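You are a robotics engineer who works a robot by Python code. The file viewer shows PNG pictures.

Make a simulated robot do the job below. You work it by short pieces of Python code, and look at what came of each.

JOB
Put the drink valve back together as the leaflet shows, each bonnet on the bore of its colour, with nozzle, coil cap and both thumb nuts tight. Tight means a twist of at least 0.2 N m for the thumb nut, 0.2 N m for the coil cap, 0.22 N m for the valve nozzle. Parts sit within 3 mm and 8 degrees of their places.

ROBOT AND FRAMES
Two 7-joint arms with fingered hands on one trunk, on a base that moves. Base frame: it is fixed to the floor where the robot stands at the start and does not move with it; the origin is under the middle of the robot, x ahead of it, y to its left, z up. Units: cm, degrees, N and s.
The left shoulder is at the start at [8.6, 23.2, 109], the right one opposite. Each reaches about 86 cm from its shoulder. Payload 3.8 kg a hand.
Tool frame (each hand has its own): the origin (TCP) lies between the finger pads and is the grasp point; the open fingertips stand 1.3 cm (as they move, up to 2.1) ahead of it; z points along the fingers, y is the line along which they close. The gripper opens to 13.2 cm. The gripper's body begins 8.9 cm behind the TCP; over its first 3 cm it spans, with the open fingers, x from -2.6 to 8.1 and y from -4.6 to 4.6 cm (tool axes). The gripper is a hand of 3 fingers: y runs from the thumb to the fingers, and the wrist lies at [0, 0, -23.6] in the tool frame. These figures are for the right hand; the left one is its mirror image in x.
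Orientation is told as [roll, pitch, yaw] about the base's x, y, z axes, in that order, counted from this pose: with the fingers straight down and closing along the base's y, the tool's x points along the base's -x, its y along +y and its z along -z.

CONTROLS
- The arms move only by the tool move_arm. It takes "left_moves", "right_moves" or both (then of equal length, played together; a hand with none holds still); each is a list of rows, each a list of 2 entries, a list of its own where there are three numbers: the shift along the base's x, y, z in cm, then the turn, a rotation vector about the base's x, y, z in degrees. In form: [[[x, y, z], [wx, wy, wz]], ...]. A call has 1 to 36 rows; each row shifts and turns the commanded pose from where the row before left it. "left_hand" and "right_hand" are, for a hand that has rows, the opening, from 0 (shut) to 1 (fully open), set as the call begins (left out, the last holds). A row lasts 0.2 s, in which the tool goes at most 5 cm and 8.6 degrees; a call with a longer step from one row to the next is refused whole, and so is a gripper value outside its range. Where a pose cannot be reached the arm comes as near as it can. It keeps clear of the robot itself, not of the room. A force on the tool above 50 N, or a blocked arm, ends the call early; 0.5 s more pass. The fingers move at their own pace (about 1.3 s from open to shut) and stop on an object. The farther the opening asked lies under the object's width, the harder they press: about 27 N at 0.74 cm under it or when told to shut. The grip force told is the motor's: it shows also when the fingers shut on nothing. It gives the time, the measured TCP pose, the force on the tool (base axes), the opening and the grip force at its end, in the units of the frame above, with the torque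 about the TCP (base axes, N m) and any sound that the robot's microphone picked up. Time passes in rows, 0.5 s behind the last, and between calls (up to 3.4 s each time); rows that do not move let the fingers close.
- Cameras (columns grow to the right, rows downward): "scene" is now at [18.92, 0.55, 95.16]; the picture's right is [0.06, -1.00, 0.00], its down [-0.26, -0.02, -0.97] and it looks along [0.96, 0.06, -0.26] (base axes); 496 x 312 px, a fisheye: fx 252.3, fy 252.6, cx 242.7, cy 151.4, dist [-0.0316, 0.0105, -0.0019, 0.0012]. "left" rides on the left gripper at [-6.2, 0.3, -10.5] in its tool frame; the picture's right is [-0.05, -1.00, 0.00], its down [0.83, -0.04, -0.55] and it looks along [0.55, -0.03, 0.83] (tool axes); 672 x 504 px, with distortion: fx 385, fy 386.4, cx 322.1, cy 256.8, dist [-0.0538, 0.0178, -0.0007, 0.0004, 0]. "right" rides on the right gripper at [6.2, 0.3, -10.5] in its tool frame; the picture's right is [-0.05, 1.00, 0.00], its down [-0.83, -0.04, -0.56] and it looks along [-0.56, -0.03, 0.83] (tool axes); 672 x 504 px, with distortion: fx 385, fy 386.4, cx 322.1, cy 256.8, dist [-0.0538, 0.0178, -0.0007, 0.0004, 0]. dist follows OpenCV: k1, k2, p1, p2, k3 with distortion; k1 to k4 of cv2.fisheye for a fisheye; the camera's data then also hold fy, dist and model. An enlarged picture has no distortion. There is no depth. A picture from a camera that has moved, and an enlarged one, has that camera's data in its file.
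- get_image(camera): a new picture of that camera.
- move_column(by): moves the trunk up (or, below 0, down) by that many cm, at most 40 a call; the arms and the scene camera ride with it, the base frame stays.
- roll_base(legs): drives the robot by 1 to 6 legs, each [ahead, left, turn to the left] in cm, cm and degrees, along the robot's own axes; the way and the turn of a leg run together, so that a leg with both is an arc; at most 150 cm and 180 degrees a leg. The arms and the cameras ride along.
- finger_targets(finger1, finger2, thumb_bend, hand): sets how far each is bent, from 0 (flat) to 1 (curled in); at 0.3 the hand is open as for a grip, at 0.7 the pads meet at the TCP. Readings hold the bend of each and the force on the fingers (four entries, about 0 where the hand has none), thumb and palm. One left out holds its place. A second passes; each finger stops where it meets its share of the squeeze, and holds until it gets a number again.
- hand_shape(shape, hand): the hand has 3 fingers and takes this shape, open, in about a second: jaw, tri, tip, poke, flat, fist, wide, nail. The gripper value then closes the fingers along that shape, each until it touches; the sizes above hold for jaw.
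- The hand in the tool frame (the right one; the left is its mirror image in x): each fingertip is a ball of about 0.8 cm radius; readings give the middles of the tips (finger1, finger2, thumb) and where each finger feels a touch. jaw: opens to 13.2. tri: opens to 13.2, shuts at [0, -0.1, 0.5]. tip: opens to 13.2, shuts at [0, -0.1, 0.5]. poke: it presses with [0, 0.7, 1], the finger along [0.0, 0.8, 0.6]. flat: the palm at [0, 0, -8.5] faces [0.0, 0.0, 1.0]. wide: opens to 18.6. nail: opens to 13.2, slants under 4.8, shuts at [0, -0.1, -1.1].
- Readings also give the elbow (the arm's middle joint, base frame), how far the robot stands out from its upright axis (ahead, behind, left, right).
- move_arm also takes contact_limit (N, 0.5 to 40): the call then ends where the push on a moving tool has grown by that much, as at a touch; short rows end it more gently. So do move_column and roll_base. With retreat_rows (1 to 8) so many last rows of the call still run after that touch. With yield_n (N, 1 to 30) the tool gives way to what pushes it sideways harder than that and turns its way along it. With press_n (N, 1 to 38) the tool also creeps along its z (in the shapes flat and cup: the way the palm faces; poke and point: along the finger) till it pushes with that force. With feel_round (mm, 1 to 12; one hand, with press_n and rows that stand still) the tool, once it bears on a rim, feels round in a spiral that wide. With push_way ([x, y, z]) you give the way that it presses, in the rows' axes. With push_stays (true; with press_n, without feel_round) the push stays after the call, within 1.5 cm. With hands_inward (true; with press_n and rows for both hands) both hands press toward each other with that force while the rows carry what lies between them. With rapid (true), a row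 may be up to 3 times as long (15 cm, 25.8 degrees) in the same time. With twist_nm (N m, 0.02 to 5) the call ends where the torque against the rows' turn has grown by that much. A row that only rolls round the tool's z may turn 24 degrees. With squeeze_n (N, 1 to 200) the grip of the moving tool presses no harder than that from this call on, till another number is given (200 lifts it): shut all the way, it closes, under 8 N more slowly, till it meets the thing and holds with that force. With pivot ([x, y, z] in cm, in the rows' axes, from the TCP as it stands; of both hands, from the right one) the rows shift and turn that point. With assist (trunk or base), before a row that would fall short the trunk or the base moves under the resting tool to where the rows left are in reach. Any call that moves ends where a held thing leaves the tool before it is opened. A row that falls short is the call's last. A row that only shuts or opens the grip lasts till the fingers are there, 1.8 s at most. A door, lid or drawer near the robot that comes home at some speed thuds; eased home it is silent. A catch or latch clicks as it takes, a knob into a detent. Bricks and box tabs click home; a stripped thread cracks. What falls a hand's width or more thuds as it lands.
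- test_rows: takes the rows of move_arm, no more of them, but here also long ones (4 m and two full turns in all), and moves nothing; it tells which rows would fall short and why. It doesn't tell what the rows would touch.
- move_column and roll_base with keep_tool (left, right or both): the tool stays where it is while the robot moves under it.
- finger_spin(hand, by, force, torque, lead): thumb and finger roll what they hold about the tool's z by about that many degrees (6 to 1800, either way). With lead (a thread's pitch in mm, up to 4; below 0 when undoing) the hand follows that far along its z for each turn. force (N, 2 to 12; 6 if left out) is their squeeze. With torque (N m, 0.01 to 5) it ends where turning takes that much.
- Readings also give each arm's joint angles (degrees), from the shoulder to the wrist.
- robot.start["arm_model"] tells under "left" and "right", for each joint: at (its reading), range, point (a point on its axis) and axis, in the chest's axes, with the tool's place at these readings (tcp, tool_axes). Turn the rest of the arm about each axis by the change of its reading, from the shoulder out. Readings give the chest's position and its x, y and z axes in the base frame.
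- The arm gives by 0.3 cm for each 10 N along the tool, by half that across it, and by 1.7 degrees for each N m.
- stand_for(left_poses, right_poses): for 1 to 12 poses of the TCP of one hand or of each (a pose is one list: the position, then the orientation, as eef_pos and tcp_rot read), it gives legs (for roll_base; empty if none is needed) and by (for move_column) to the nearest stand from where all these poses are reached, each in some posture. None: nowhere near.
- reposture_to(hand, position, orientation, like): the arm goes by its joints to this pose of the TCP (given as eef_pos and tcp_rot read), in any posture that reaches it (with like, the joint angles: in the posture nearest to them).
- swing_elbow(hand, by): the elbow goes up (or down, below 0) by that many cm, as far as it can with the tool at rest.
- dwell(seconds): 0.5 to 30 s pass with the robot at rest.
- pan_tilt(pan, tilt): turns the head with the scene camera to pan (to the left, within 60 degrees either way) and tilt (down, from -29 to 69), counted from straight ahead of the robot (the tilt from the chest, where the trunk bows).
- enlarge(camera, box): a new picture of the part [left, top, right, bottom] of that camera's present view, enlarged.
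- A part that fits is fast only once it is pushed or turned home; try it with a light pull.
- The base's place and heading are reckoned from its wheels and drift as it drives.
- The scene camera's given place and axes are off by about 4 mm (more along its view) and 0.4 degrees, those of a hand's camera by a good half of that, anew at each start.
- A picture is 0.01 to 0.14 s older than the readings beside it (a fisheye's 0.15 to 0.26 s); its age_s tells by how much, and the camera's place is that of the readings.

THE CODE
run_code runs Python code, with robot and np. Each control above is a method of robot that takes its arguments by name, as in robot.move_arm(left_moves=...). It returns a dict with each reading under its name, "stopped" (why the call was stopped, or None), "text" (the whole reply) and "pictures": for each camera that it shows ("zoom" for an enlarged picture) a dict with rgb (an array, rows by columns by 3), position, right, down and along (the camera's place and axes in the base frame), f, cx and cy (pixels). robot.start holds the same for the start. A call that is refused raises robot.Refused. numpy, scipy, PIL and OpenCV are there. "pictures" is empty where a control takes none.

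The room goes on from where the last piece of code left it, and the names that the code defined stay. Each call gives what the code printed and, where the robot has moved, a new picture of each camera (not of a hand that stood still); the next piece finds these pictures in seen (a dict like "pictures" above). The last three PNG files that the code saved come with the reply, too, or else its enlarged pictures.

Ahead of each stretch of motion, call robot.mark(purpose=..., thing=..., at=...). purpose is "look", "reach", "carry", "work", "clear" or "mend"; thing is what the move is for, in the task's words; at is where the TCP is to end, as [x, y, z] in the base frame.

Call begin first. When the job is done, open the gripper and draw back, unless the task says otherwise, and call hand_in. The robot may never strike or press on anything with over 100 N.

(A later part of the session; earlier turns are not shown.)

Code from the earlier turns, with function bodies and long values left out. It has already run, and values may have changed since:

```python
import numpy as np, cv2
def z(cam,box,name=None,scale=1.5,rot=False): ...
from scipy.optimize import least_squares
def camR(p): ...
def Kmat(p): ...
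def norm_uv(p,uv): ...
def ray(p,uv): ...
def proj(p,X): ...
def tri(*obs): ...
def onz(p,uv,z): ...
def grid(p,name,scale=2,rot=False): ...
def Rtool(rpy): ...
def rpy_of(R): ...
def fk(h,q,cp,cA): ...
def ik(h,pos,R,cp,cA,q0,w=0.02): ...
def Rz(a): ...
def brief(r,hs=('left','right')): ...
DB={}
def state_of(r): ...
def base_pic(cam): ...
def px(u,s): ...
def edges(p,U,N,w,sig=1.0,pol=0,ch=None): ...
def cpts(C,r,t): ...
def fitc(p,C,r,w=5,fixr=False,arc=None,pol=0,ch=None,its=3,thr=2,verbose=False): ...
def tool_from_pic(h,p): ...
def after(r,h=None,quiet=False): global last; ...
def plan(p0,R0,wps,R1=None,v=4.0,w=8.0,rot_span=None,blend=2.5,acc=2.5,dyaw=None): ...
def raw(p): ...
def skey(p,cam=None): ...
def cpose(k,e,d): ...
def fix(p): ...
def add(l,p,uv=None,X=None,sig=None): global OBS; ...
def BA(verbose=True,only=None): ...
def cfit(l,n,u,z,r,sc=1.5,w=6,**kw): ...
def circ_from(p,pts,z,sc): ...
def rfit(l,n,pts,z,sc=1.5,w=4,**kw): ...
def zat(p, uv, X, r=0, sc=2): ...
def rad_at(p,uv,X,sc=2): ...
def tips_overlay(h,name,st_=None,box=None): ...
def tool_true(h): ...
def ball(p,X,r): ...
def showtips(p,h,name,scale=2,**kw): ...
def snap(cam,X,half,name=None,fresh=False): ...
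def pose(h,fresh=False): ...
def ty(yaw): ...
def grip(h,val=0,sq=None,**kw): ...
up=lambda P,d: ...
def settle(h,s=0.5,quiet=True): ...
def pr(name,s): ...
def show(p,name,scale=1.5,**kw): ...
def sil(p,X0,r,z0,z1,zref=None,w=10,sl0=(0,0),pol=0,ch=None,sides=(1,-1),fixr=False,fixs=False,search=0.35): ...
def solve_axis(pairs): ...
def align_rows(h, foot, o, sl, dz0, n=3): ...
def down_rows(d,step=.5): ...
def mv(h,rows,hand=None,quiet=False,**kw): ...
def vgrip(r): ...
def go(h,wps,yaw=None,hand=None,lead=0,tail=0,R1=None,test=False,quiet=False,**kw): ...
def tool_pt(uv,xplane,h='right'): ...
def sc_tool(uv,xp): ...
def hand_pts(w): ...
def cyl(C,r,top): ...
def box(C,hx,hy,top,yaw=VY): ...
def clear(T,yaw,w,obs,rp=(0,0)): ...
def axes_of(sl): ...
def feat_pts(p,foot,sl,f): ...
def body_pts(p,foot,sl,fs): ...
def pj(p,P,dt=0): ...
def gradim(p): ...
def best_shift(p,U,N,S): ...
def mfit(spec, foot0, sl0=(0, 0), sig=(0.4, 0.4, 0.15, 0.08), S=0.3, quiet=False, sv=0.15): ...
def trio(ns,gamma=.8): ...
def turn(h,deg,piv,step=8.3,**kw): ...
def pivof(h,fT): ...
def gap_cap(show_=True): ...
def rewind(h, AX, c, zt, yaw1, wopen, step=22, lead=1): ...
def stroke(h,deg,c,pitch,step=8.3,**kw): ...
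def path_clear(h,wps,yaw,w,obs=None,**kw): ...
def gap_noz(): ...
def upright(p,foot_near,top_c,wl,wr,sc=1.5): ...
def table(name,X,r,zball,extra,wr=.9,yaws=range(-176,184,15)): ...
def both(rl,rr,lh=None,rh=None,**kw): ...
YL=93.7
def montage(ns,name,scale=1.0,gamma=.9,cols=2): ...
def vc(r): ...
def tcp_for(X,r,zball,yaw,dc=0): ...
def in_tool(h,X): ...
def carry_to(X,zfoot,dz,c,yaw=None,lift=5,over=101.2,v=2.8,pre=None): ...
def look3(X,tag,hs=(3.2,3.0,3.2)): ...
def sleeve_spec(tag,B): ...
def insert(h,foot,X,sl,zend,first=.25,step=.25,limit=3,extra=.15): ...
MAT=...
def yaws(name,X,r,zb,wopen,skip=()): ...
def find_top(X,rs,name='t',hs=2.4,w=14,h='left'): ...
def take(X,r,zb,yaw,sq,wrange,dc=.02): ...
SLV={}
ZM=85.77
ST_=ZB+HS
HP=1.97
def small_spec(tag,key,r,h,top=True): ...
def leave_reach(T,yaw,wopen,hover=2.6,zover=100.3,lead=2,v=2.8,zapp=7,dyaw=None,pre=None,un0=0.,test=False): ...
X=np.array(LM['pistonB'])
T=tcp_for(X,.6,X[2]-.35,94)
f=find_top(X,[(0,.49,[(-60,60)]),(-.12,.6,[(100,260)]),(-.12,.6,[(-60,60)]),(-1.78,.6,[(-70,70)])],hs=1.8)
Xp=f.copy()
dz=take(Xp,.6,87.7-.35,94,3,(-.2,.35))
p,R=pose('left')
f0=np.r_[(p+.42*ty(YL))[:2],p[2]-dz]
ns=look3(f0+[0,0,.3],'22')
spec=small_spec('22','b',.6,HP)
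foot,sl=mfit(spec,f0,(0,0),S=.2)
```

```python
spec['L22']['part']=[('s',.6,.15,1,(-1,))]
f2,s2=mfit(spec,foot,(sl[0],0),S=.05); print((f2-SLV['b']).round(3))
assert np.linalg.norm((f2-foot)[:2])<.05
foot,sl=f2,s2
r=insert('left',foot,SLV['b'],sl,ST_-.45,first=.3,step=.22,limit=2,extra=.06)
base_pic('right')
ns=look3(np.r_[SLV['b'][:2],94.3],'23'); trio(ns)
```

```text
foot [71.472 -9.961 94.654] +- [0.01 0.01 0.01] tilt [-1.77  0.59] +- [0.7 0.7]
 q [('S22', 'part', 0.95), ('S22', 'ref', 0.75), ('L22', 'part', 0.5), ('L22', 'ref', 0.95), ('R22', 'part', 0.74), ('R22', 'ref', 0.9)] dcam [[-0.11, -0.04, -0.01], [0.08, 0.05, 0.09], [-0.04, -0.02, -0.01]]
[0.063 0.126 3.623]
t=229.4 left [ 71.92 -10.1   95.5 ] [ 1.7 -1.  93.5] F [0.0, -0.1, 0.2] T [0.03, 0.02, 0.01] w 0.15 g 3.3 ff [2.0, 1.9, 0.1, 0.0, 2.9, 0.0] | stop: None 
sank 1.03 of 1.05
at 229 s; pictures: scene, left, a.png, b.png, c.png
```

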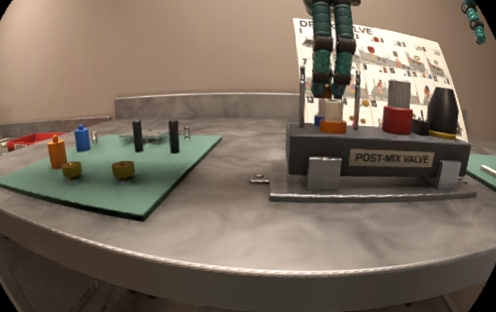

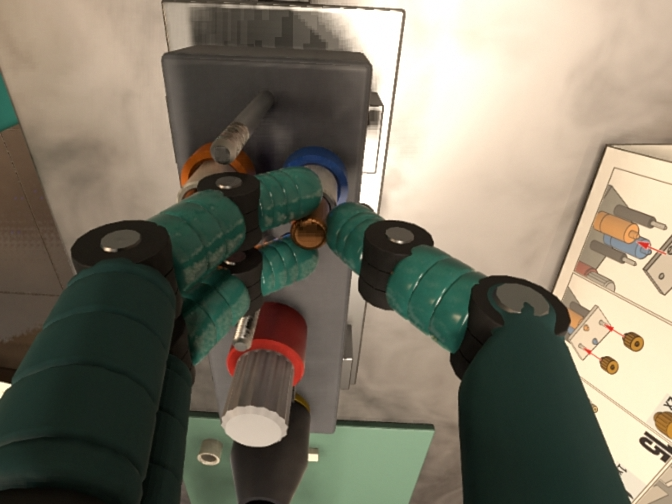

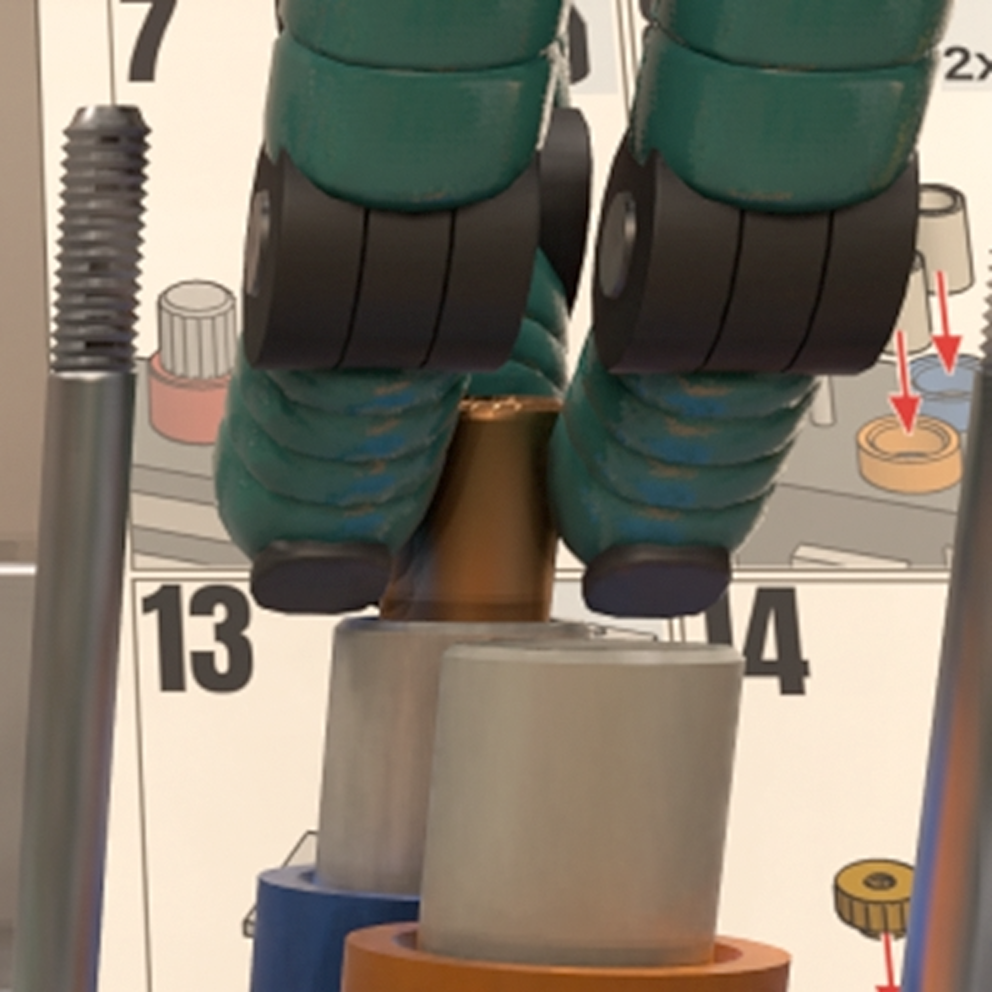

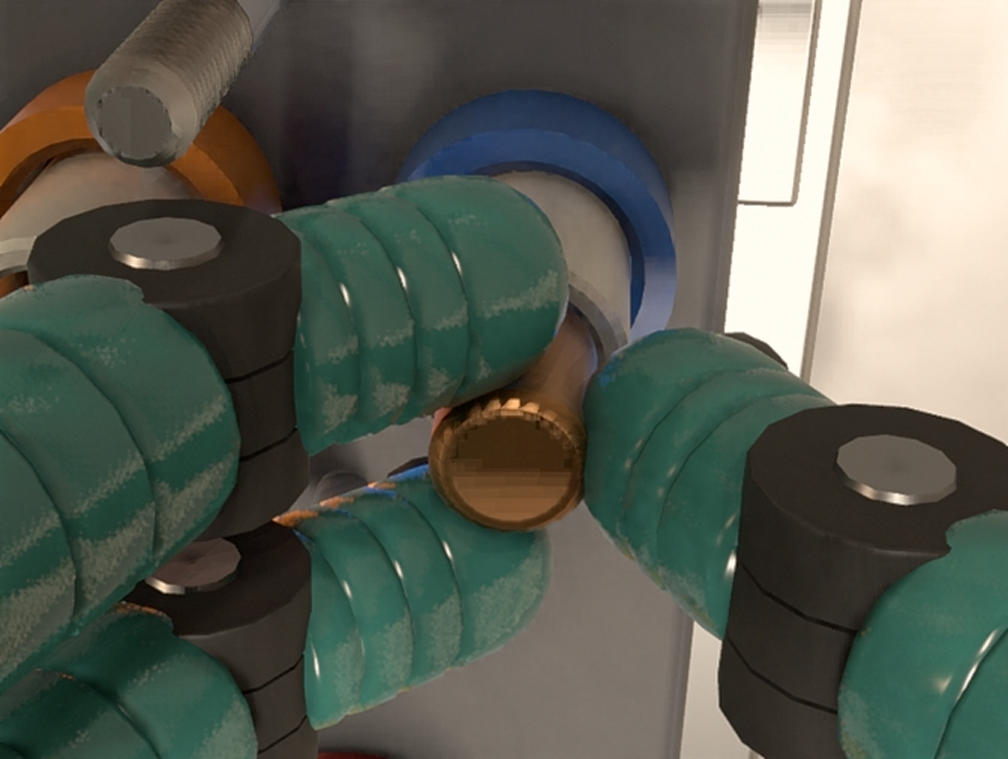

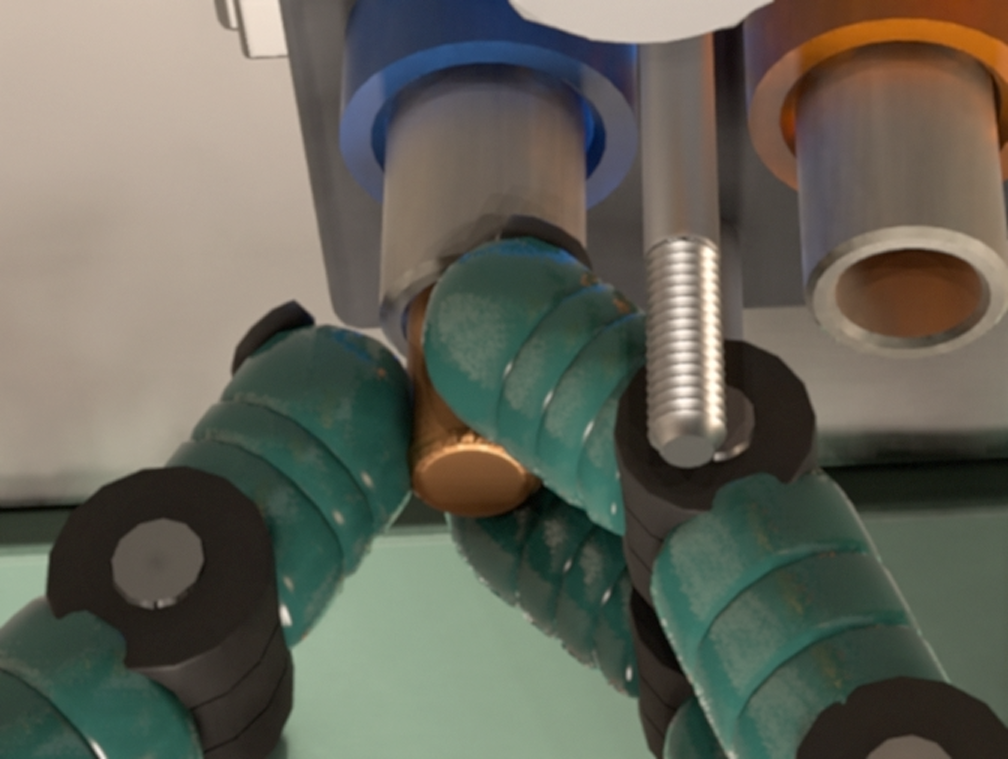

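```python
X=np.array([84.34,12.24,87.85]); T=tcp_for(X,.55,X[2]-.3,94); print(T)
yaws('springA',X,.55,X[2]-.3,1.85)
robot.mark(purpose='reach',thing='first spring',at=T.round(1).tolist())
r=leave_reach(T,94,1.85,un0=.08,zapp=7.5)
base_pic('right')
snap('right',np.r_[SLV['o'][:2],93.5]+[1.8,0,0],4,'R24'); show(DB['R24'],'b.png',1.5,gamma=.8)
snap('left',X-[0,0,.6],1.9,'L24'); show(DB['L24'],'a.png',1.5,gamma=.8);
snap('scene',X-[0,0,1],4,'S24'); show(DB['S24'],'c.png',2,gamma=.8);
```

```text
[84.789 12.271 88.   ]
springA -86:1.8 -71:1.5 -56:1.2 -41:1.1 -26:1.0 -11:1.1 4:1.2 19:1.1 34:1.0 49:1.1 64:1.2 79:1.5 94:1.8 109:2.2 124:1.9 139:1.4 154:0.9 169:0.7
t=234.0 left [84.67 12.38 90.57] [ 0.5 -0.  94.5] F [-0.1, -0.1, 0.0] T [0.0, 0.0, -0.01] w 1.91 g 0.1 ff [0.0, 0.0, 0.0, 0.1, 0.0, 0.1] | stop: None
at 234 s; pictures: scene, left, b.png, a.png, c.png
```

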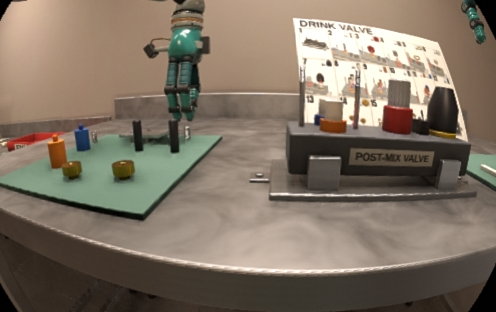

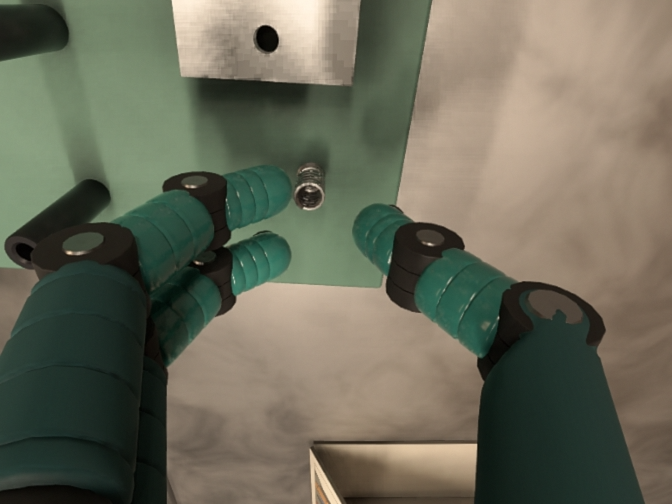

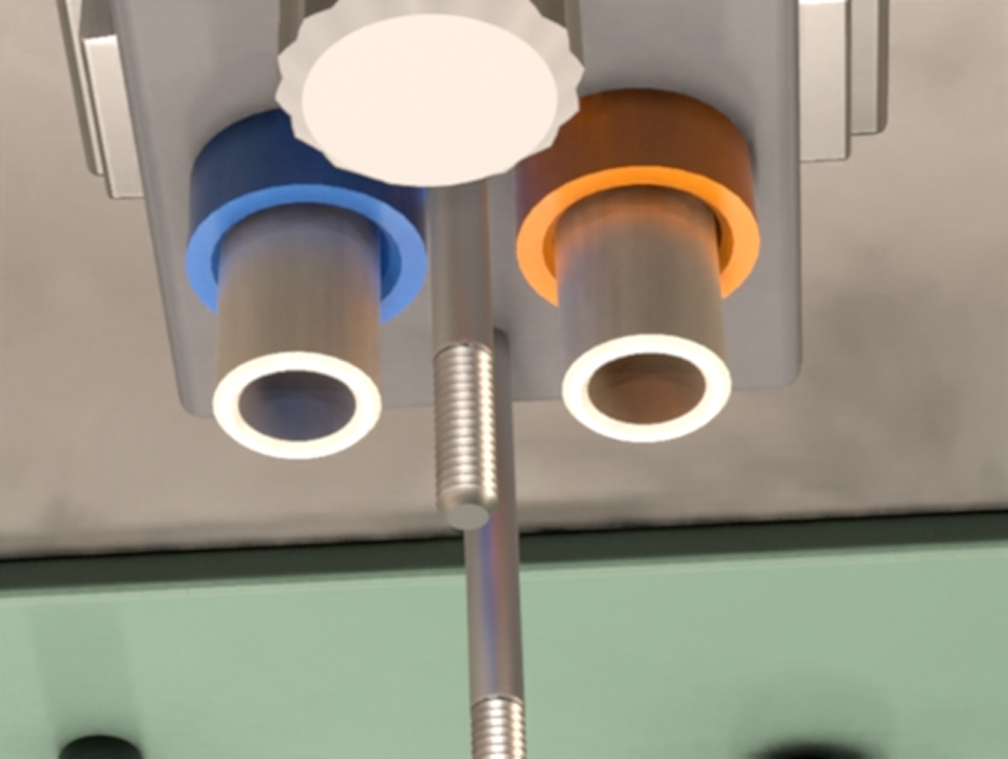

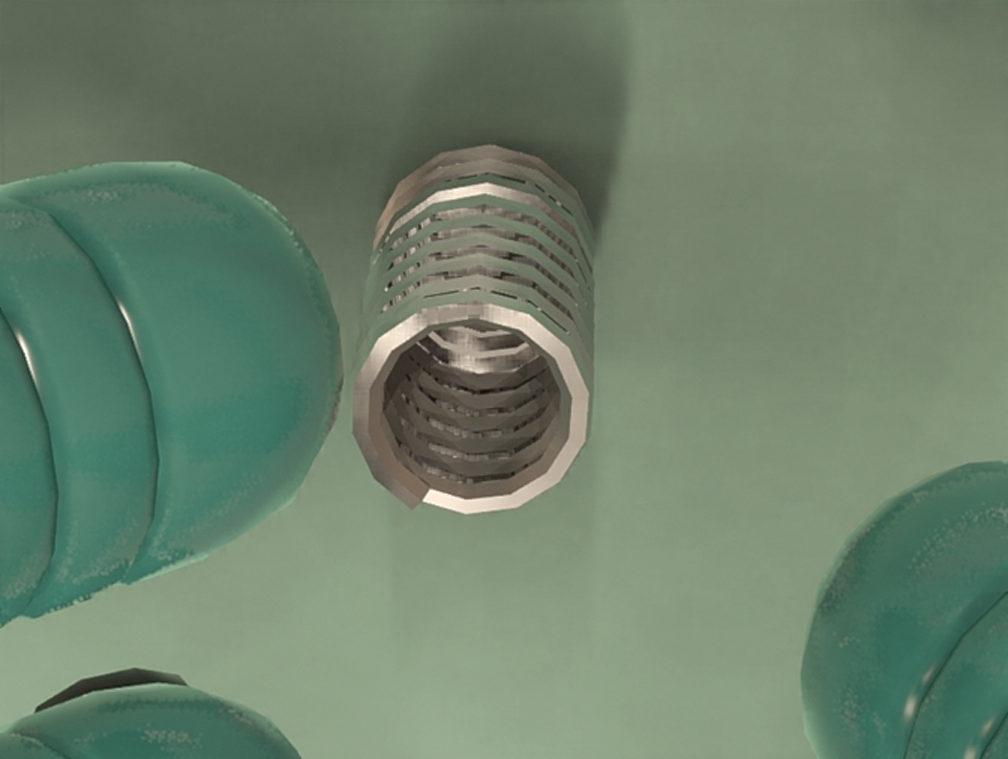

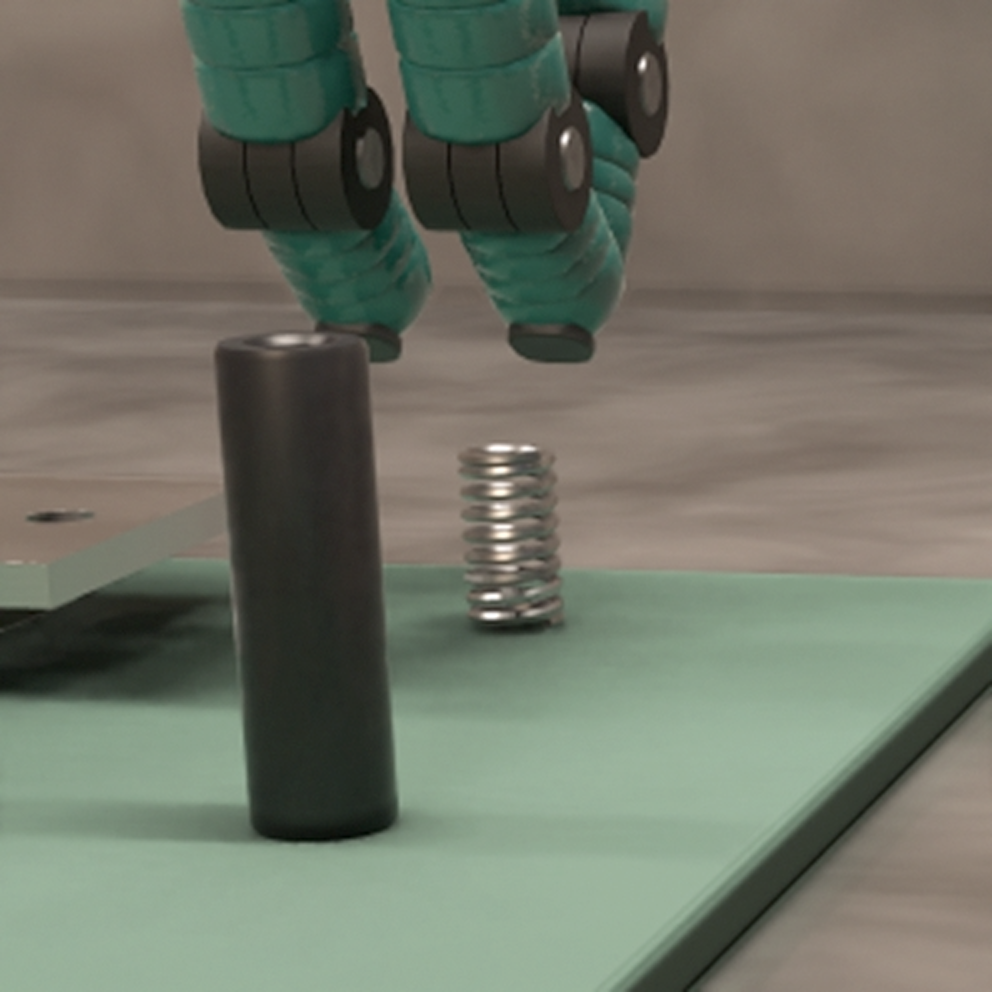

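```python
pS,pL=DB['S24'],DB['L24']
Xt,e=tri((pL,px((471,409),1.5)),(pS,px((507,452),2))); print(Xt,e)
for z in (87.8,87.9,88.0):
    a=onz(pL,px((353,400),1.5),z);b=onz(pL,px((590,408),1.5),z); c=onz(pL,px((471,409),1.5),z); print(z,np.linalg.norm(a-b)/2,c.round(2), onz(pL,px((471,304),1.5),z).round(2),onz(pL,px((471,514),1.5),z).round(2))
print(rad_at(pS,(460,470),Xt),rad_at(pS,(556,470),Xt), zat(pS,(507,444),Xt,-.5), zat(pS,(514,630),Xt,.5))
print(onz(pL,px((490,144),1.5),ZM+.06))
```

```text
[84.166 12.295 87.888] [0.027, 0.027]
87.8 0.565476062400024 [84.16 12.28 87.8 ] [84.1  12.81 87.8 ] [84.22 11.73 87.8 ]
87.9 0.5611316359908475 [84.15 12.33 87.9 ] [84.09 12.85 87.9 ] [84.22 11.78 87.9 ]
88.0 0.556787209581664 [84.15 12.37 88.  ] [84.09 12.9  88.  ] [84.21 11.83 88.  ]
-0.535 0.588 87.916 85.826
[84.111 12.873 85.83 ]
at 234 s; pictures: none, as the robot has not moved
```

```python
Xp=np.array([84.155,12.31,87.9])
dz=take(Xp,.56,87.9-.38,94,3,(-.4,.35)); print(dz)
snap('left',Xp,2.5,'t2'); show(DB['t2'],'a.png',1.5,gamma=.8);
snap('scene',Xp-[0,0,.5],3,'t3'); show(DB['t3'],'b.png',2,gamma=.8);
```

```text
t=235.8 left [84.72 12.2  88.01] [-0.2 -0.1 93.7] F [-0.9, 0.2, 0.6] T [0.02, -0.02, -0.01] w 1.91 g 0.2 ff [0.0, 0.1, 0.0, 0.0, 0.0, 0.0] | stop: None 
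t=237.3 left [84.71 12.17 88.04] [-0.2 -0.1 93.6] F [-1.0, 0.2, 1.0] T [0.01, -0.01, -0.02] w 0.02 g 3.6 ff [1.2, 2.6, 0.1, 0.0, 3.0, 0.0] | stop: None 
  tips [[-1.27, 0.63, 0.48], [1.17, 1.02, 0.61], [0.06, -0.76, 0.37]] [('left_touch', [[-0.5, 0.52, 0.53], [0.72, 0.75, 0.42], [0.05, -0.01, 0.42]])]
2.272494661523311
at 237 s; pictures: scene, left, a.png, b.png
```

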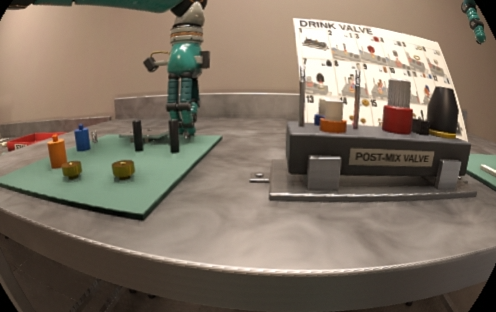

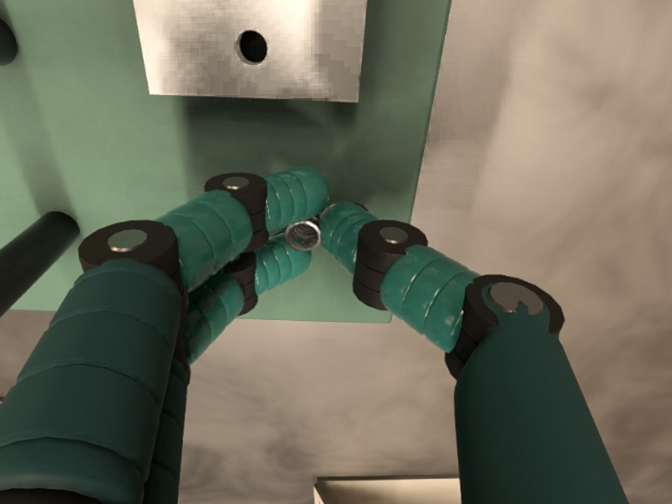

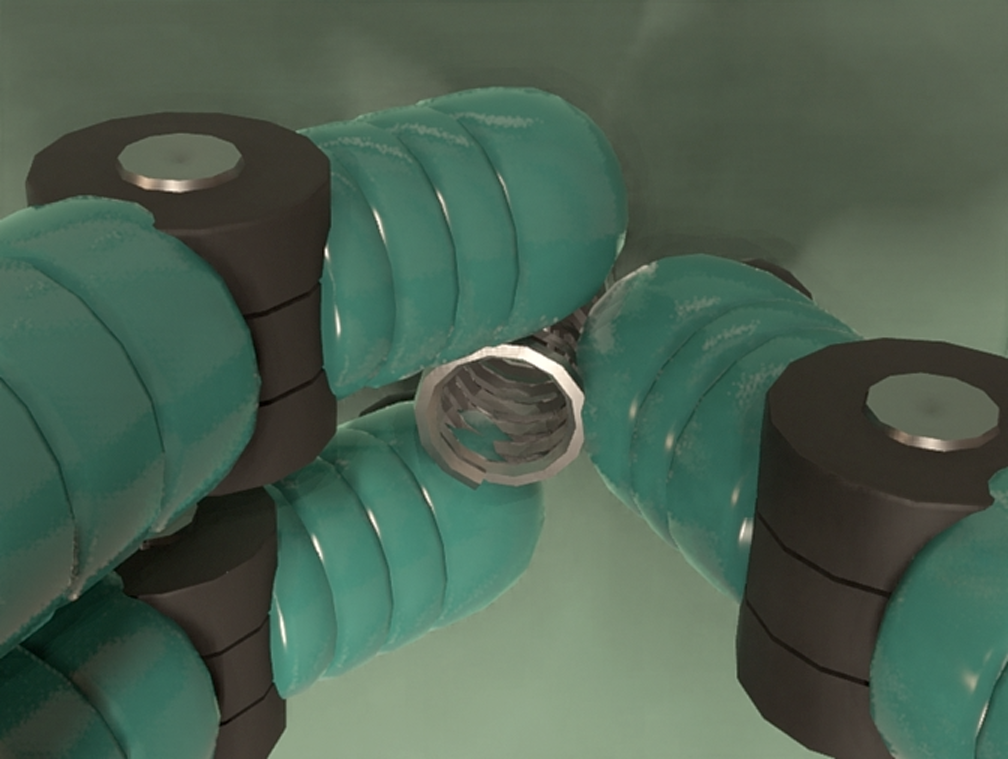

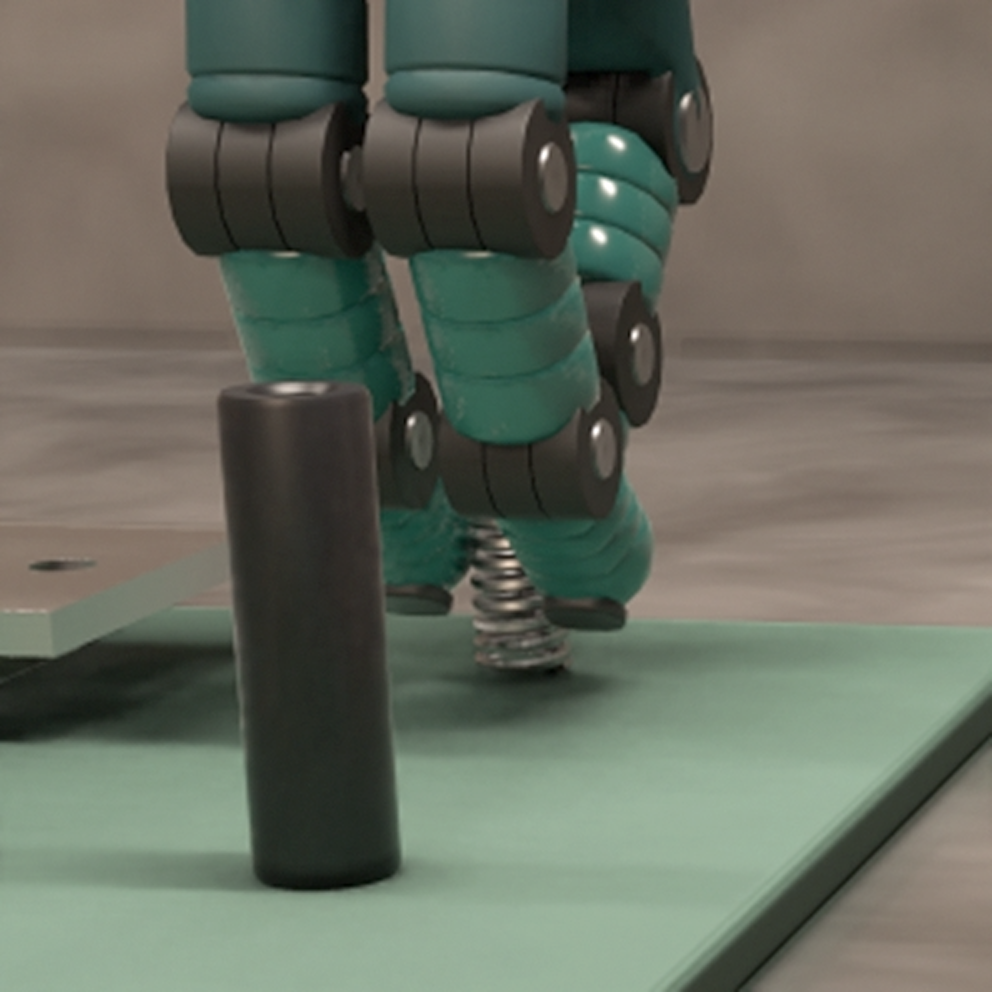

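```python
MAT.pop('springA',None)
HSP=2.12
robot.mark(purpose='carry',thing='first spring onto the piston in the orange bore',at=[68.1,-10.35,95.5])
r=carry_to(SLV['o'],ST_+.55,dz,.42,lift=7.5)
p,R=pose('left'); f0=np.r_[(p+.42*ty(YL))[:2],p[2]-dz]
ns=look3(f0+[0,0,.3],'25',hs=(2.6,2.6,2.8)); print(r['left_fingertips']); trio(ns)
```

```text
t=241.2 left [ 68.05 -10.31  96.88] [ 0.   0.3 93.7] F [0.0, 0.1, -0.3] T [0.02, 0.02, 0.01] w 0.02 g 3.0 ff [1.0, 3.0, 0.0, 0.1, 2.3, 0.0] | stop: None 
[[-1.23, 0.69, 0.47], [1.18, 1.05, 0.47], [0.06, -0.76, 0.37]]
at 241 s; pictures: scene, left, a.png, b.png, c.png
```

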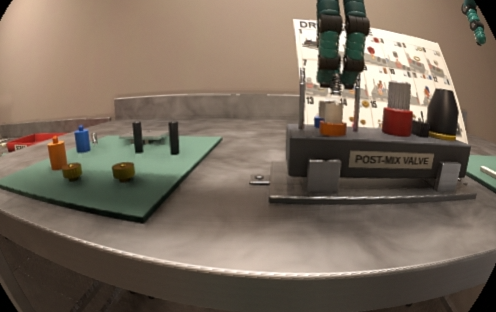

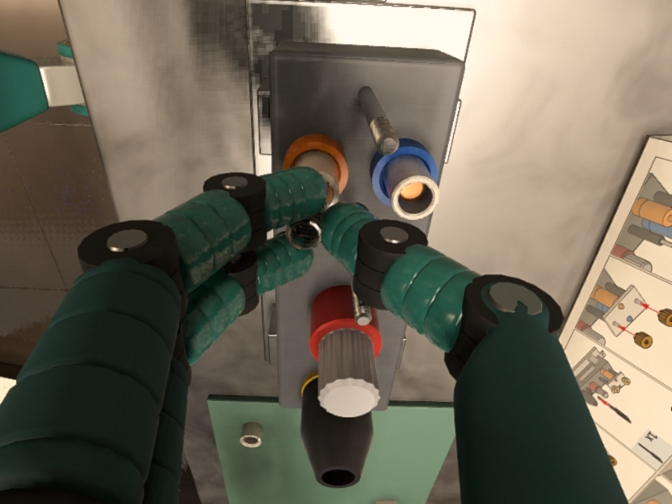

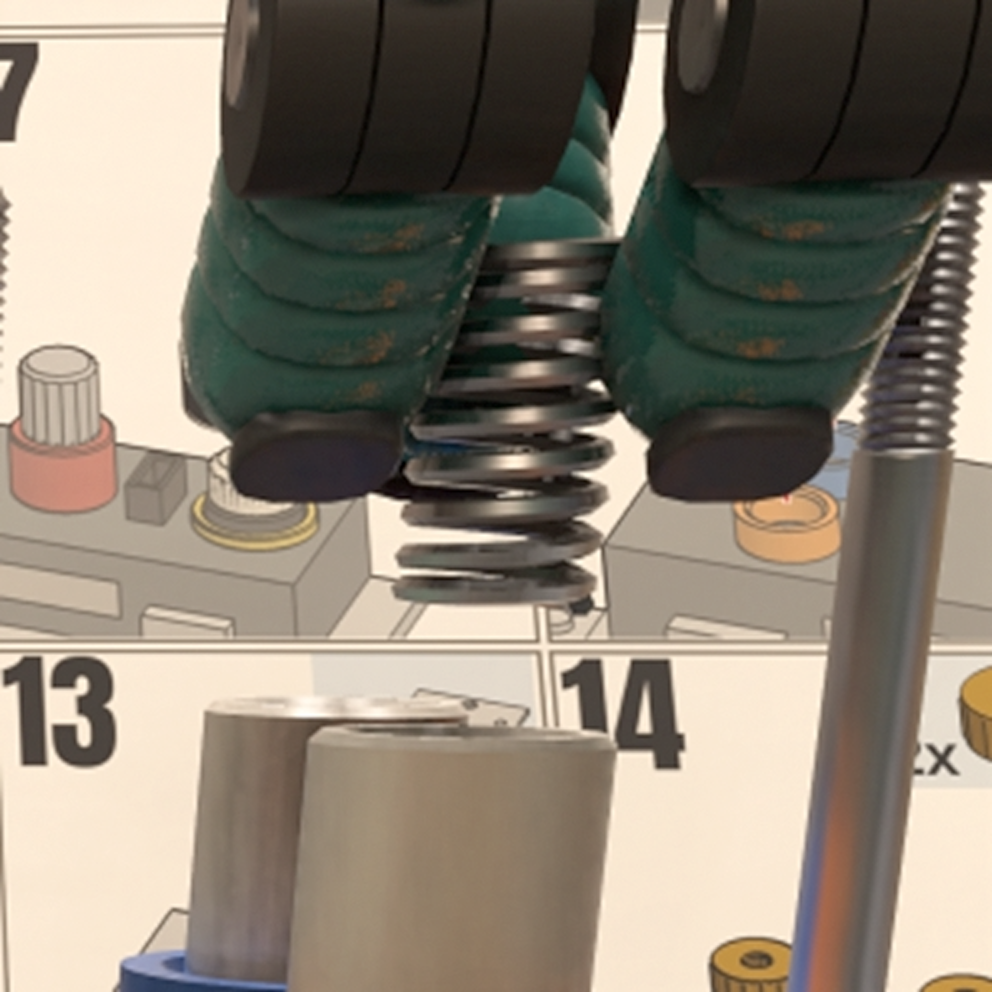

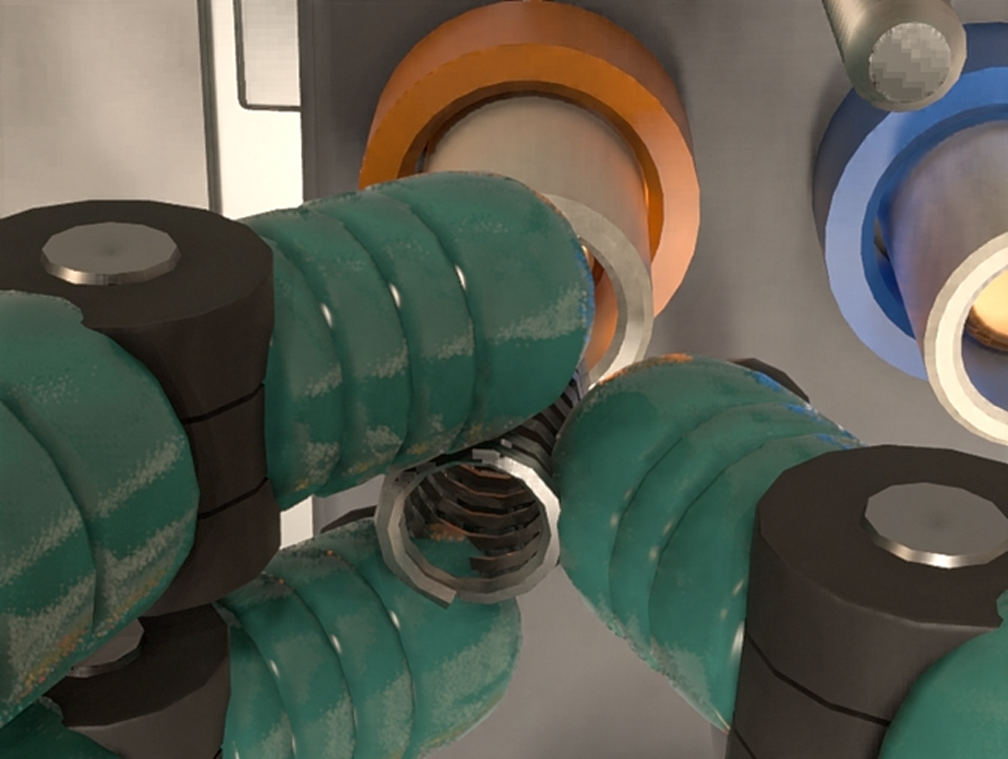

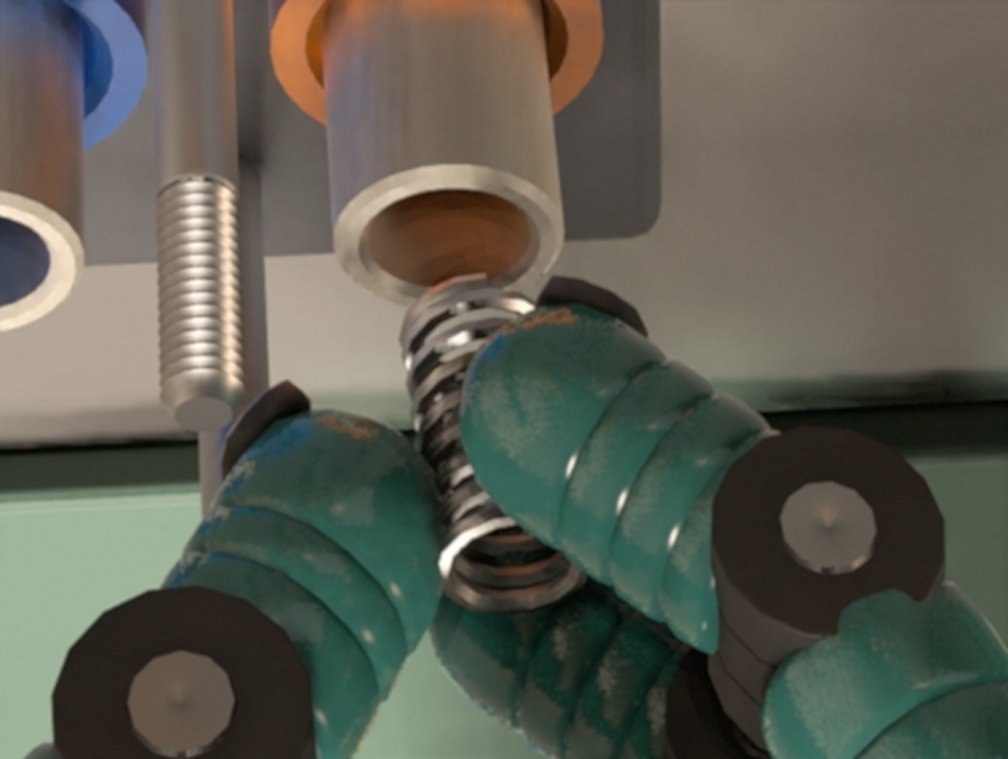

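```python
def ref_dt(n,refs,S=.25,sv=.15):
    p=DB[n]; dt=np.zeros(3)
    L=[body_pts(p,c,(0,0),fs) for c,fs in refs]; P=np.concatenate([l[0] for l in L]);T=np.concatenate([l[1] for l in L])
    for it,w in enumerate((4,4,3,2.5)):
        U=pj(p,P,dt); d=pj(p,P+.01*T,dt)-U; N=np.c_[d[:,1],-d[:,0]];N/=np.linalg.norm(N,axis=1)[:,None]
        if it==0: U=U+best_shift(p,U,N,int(S*p['f']/((P.mean(0)-p['position'])@p['along'])))
        Ee,m=edges(p,U,N,w); ok=m>1
        def f(x,rob):
            e=((pj(p,P,x)-Ee)*N).sum(1)[ok]; c=2. if it==0 else .6
            return np.r_[(np.sign(e)*c*np.sqrt(np.log1p((e/c)**2)) if rob else e)/2,x/sv]
        if it==0: dt=least_squares(f,dt,args=(0,)).x
        dt=least_squares(f,dt,args=(1,)).x
    e=((pj(p,P,dt)-Ee)*N).sum(1); p['ov']=[(P-dt)[::2]]; p['dt']=dt
    print(n,'dt',dt.round(2),'q',round(float(((abs(e)<1)&ok).mean()),2)); return dt
def axfit(obs,f0,r,h,quiet=False):
    # obs: (view, kind, pixel) ; kind: 's' outline, ('p',height) a point of the axis, ('c',height,rad) a point of a circle
    def rr(n,uv):
        p=DB[n]; o,d=ray(p,px(uv,2 if p['cam']=='scene' else 1.5)); return o+p.get('dt',0),d
    RS=[rr(n,uv) for n,k,uv in obs]
    def f(x):
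        a=np.r_[x[3:5],1];a/=np.linalg.norm(a);out=[]
        for (n,k,uv),(o,d) in zip(obs,RS):
            if k=='s' or k[0]=='s':
                nn=np.cross(a,d);nn/=np.linalg.norm(nn); out.append(abs((x[:3]-o)@nn)-(r if k=='s' else k[1]))
            elif k[0]=='p':
                v=x[:3]+a*k[1]-o; out+=list(v-d*(v@d))
            else:
                e1=np.cross(a,[1,0,0]);e1/=np.linalg.norm(e1);e2=np.cross(a,e1);t=np.linspace(0,2*np.pi,721)
                if len(k)>3:
                    C=x[:3]+a*k[1]; u=o-C;u-=a*(u@a);u/=np.linalg.norm(u); v=C+k[3]*k[2]*u-o; w=np.cross(np.cross(d,a),d);w/=np.linalg.norm(w); out.append(v@w)
        return np.r_[np.array(out)/.015,(x[:3]-f0)/[.5,.5,.2],x[3:5]/.15]
    s=least_squares(f,np.r_[f0,0,0]); x=s.x; sd=np.sqrt(np.diag(np.linalg.inv(s.jac.T@s.jac)))
    print('foot',x[:3].round(3),'+-',sd[:3].round(2),'tilt',np.degrees(x[3:5]).round(2),'+-',np.degrees(sd[3:5]).round(1),'res',(s.fun[:-5]*.015).round(2))
    for n in set(o[0] for o in obs):
        p=DB[n]; P,_=body_pts(p,x[:3],x[3:5],[('s',r,.05,h-.05),('c',.06,r,[(0,360)]),('c',h-.06,r,[(0,360)])]); p['ov']=p.get('ov',[])[:1]+[(P-p.get('dt',0))[::3]]
    return x[:3],x[3:5]
spec=small_spec('25','o',.56,HSP)
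for n in ns: ref_dt(n,spec[n]['ref'])
obs=[('S25','s',(392,587)),('S25','s',(597,585)),('S25','s',(412,432)),('S25','s',(616,402)),('S25','s',(402,512)),('S25','s',(608,495)),('S25',('c',0,.5,1),(492,604)),
     ('R25','s',(402,330)),('R25','s',(412,400)),('R25',('p',HSP-.06),(513,565)),('L25',('p',HSP-.06),(467,530)),('L25','s',(583,400))]
foot,sl=axfit(obs,f0,.56,HSP); print((foot-SLV['o']).round(3)); trio(ns)
```

```text
S25 dt [-0.23 -0.01 -0.01] q 0.84
L25 dt [-0.06 -0.01  0.11] q 0.85
R25 dt [-0.07 -0.09  0.06] q 0.99
foot [ 67.535 -10.447  94.831] +- [0.01 0.01 0.01] tilt [-3.6  -1.75] +- [0.4 0.5] res [ 0.02  0.03  0.02 -0.01  0.02  0.02 -0.03 -0.01 -0.01  0.    0.02  0.03  0.01 -0.01  0.    0.03]
[-0.139 -0.067  3.798]
at 241 s; pictures: a.png, b.png, c.png
```

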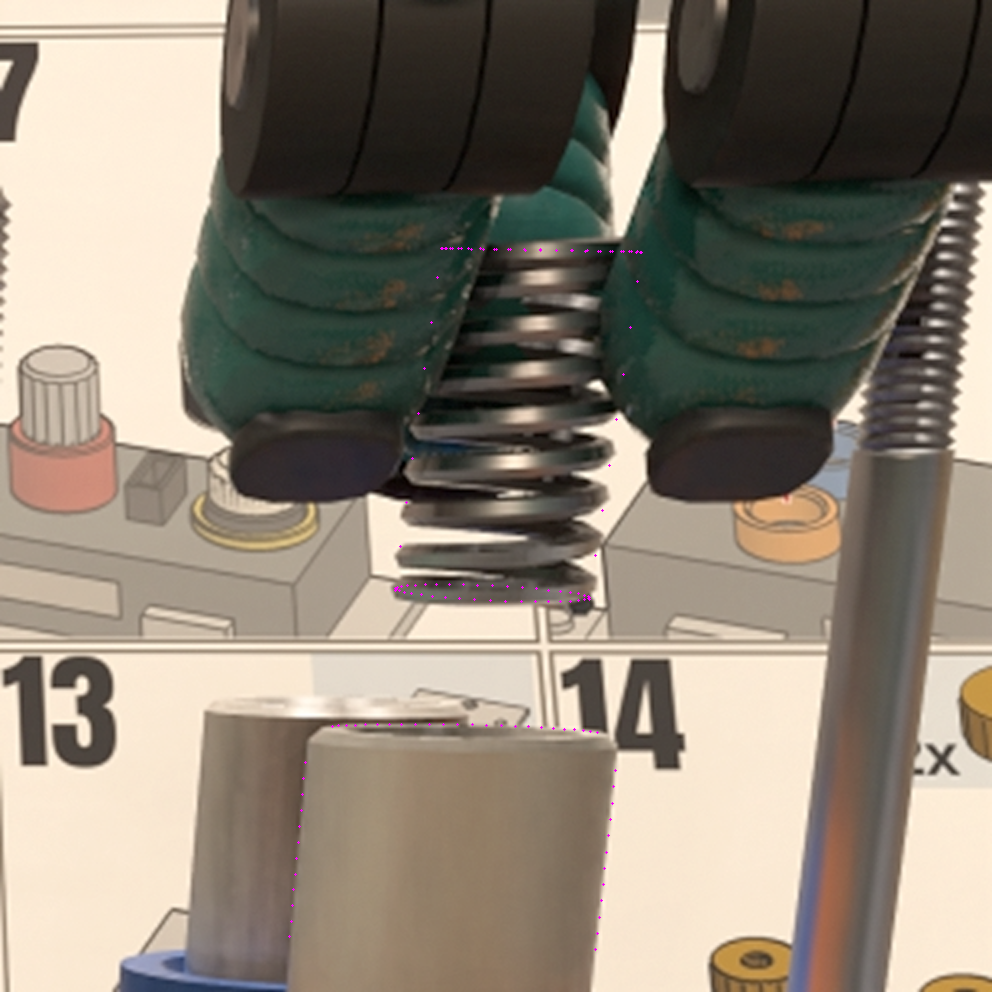

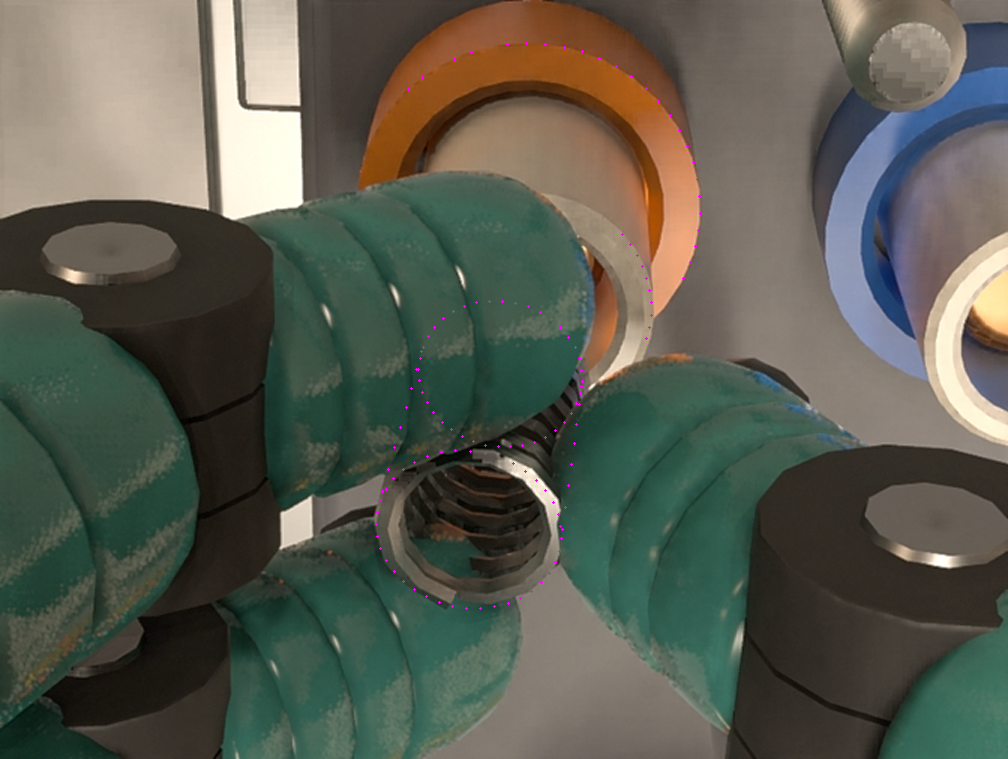

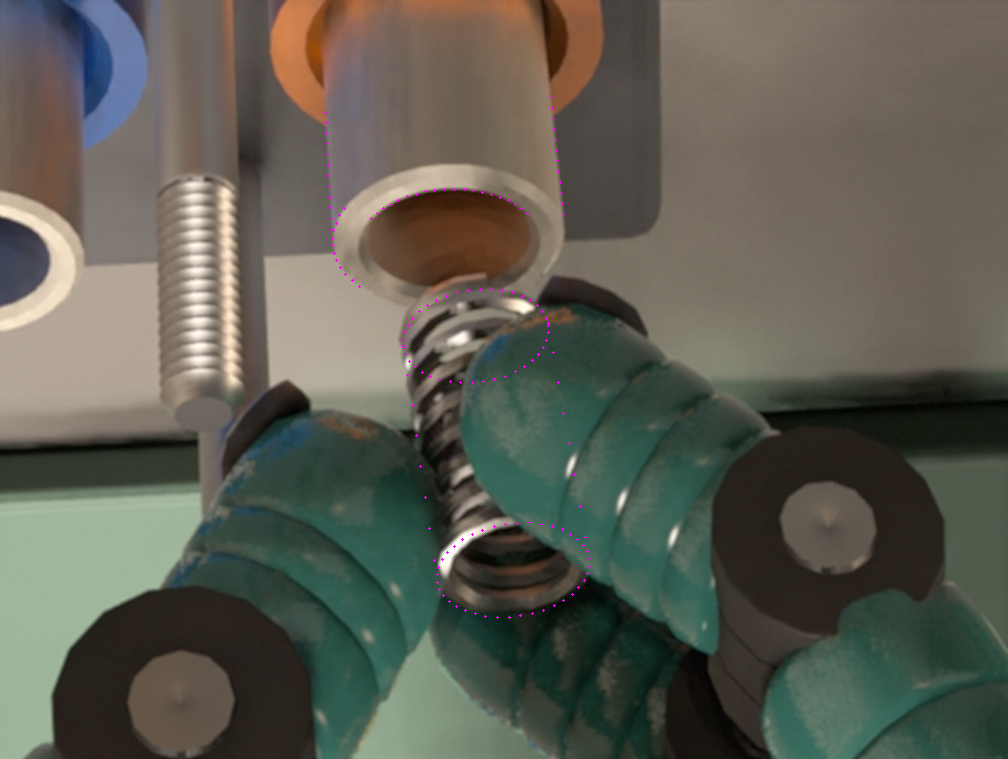

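```python
r=insert('left',foot,SLV['o'],sl*.9,ST_-.5,first=.4,step=.22,limit=2,extra=.03)
base_pic('right')
ns=look3(np.r_[SLV['o'][:2],94.5],'26',hs=(2.8,2.8,2.8)); trio(ns)
```

```text
t=243.0 left [ 68.23 -10.22  95.43] [ 3.1  1.5 93.8] F [-0.4, 0.1, 0.5] T [0.01, 0.02, -0.01] w 0.02 g 2.7 ff [1.7, 3.0, 0.0, 0.0, 2.3, 0.0] | stop: None 
sank 1.45 of 1.28
at 243 s; pictures: scene, left, a.png, b.png, c.png
```

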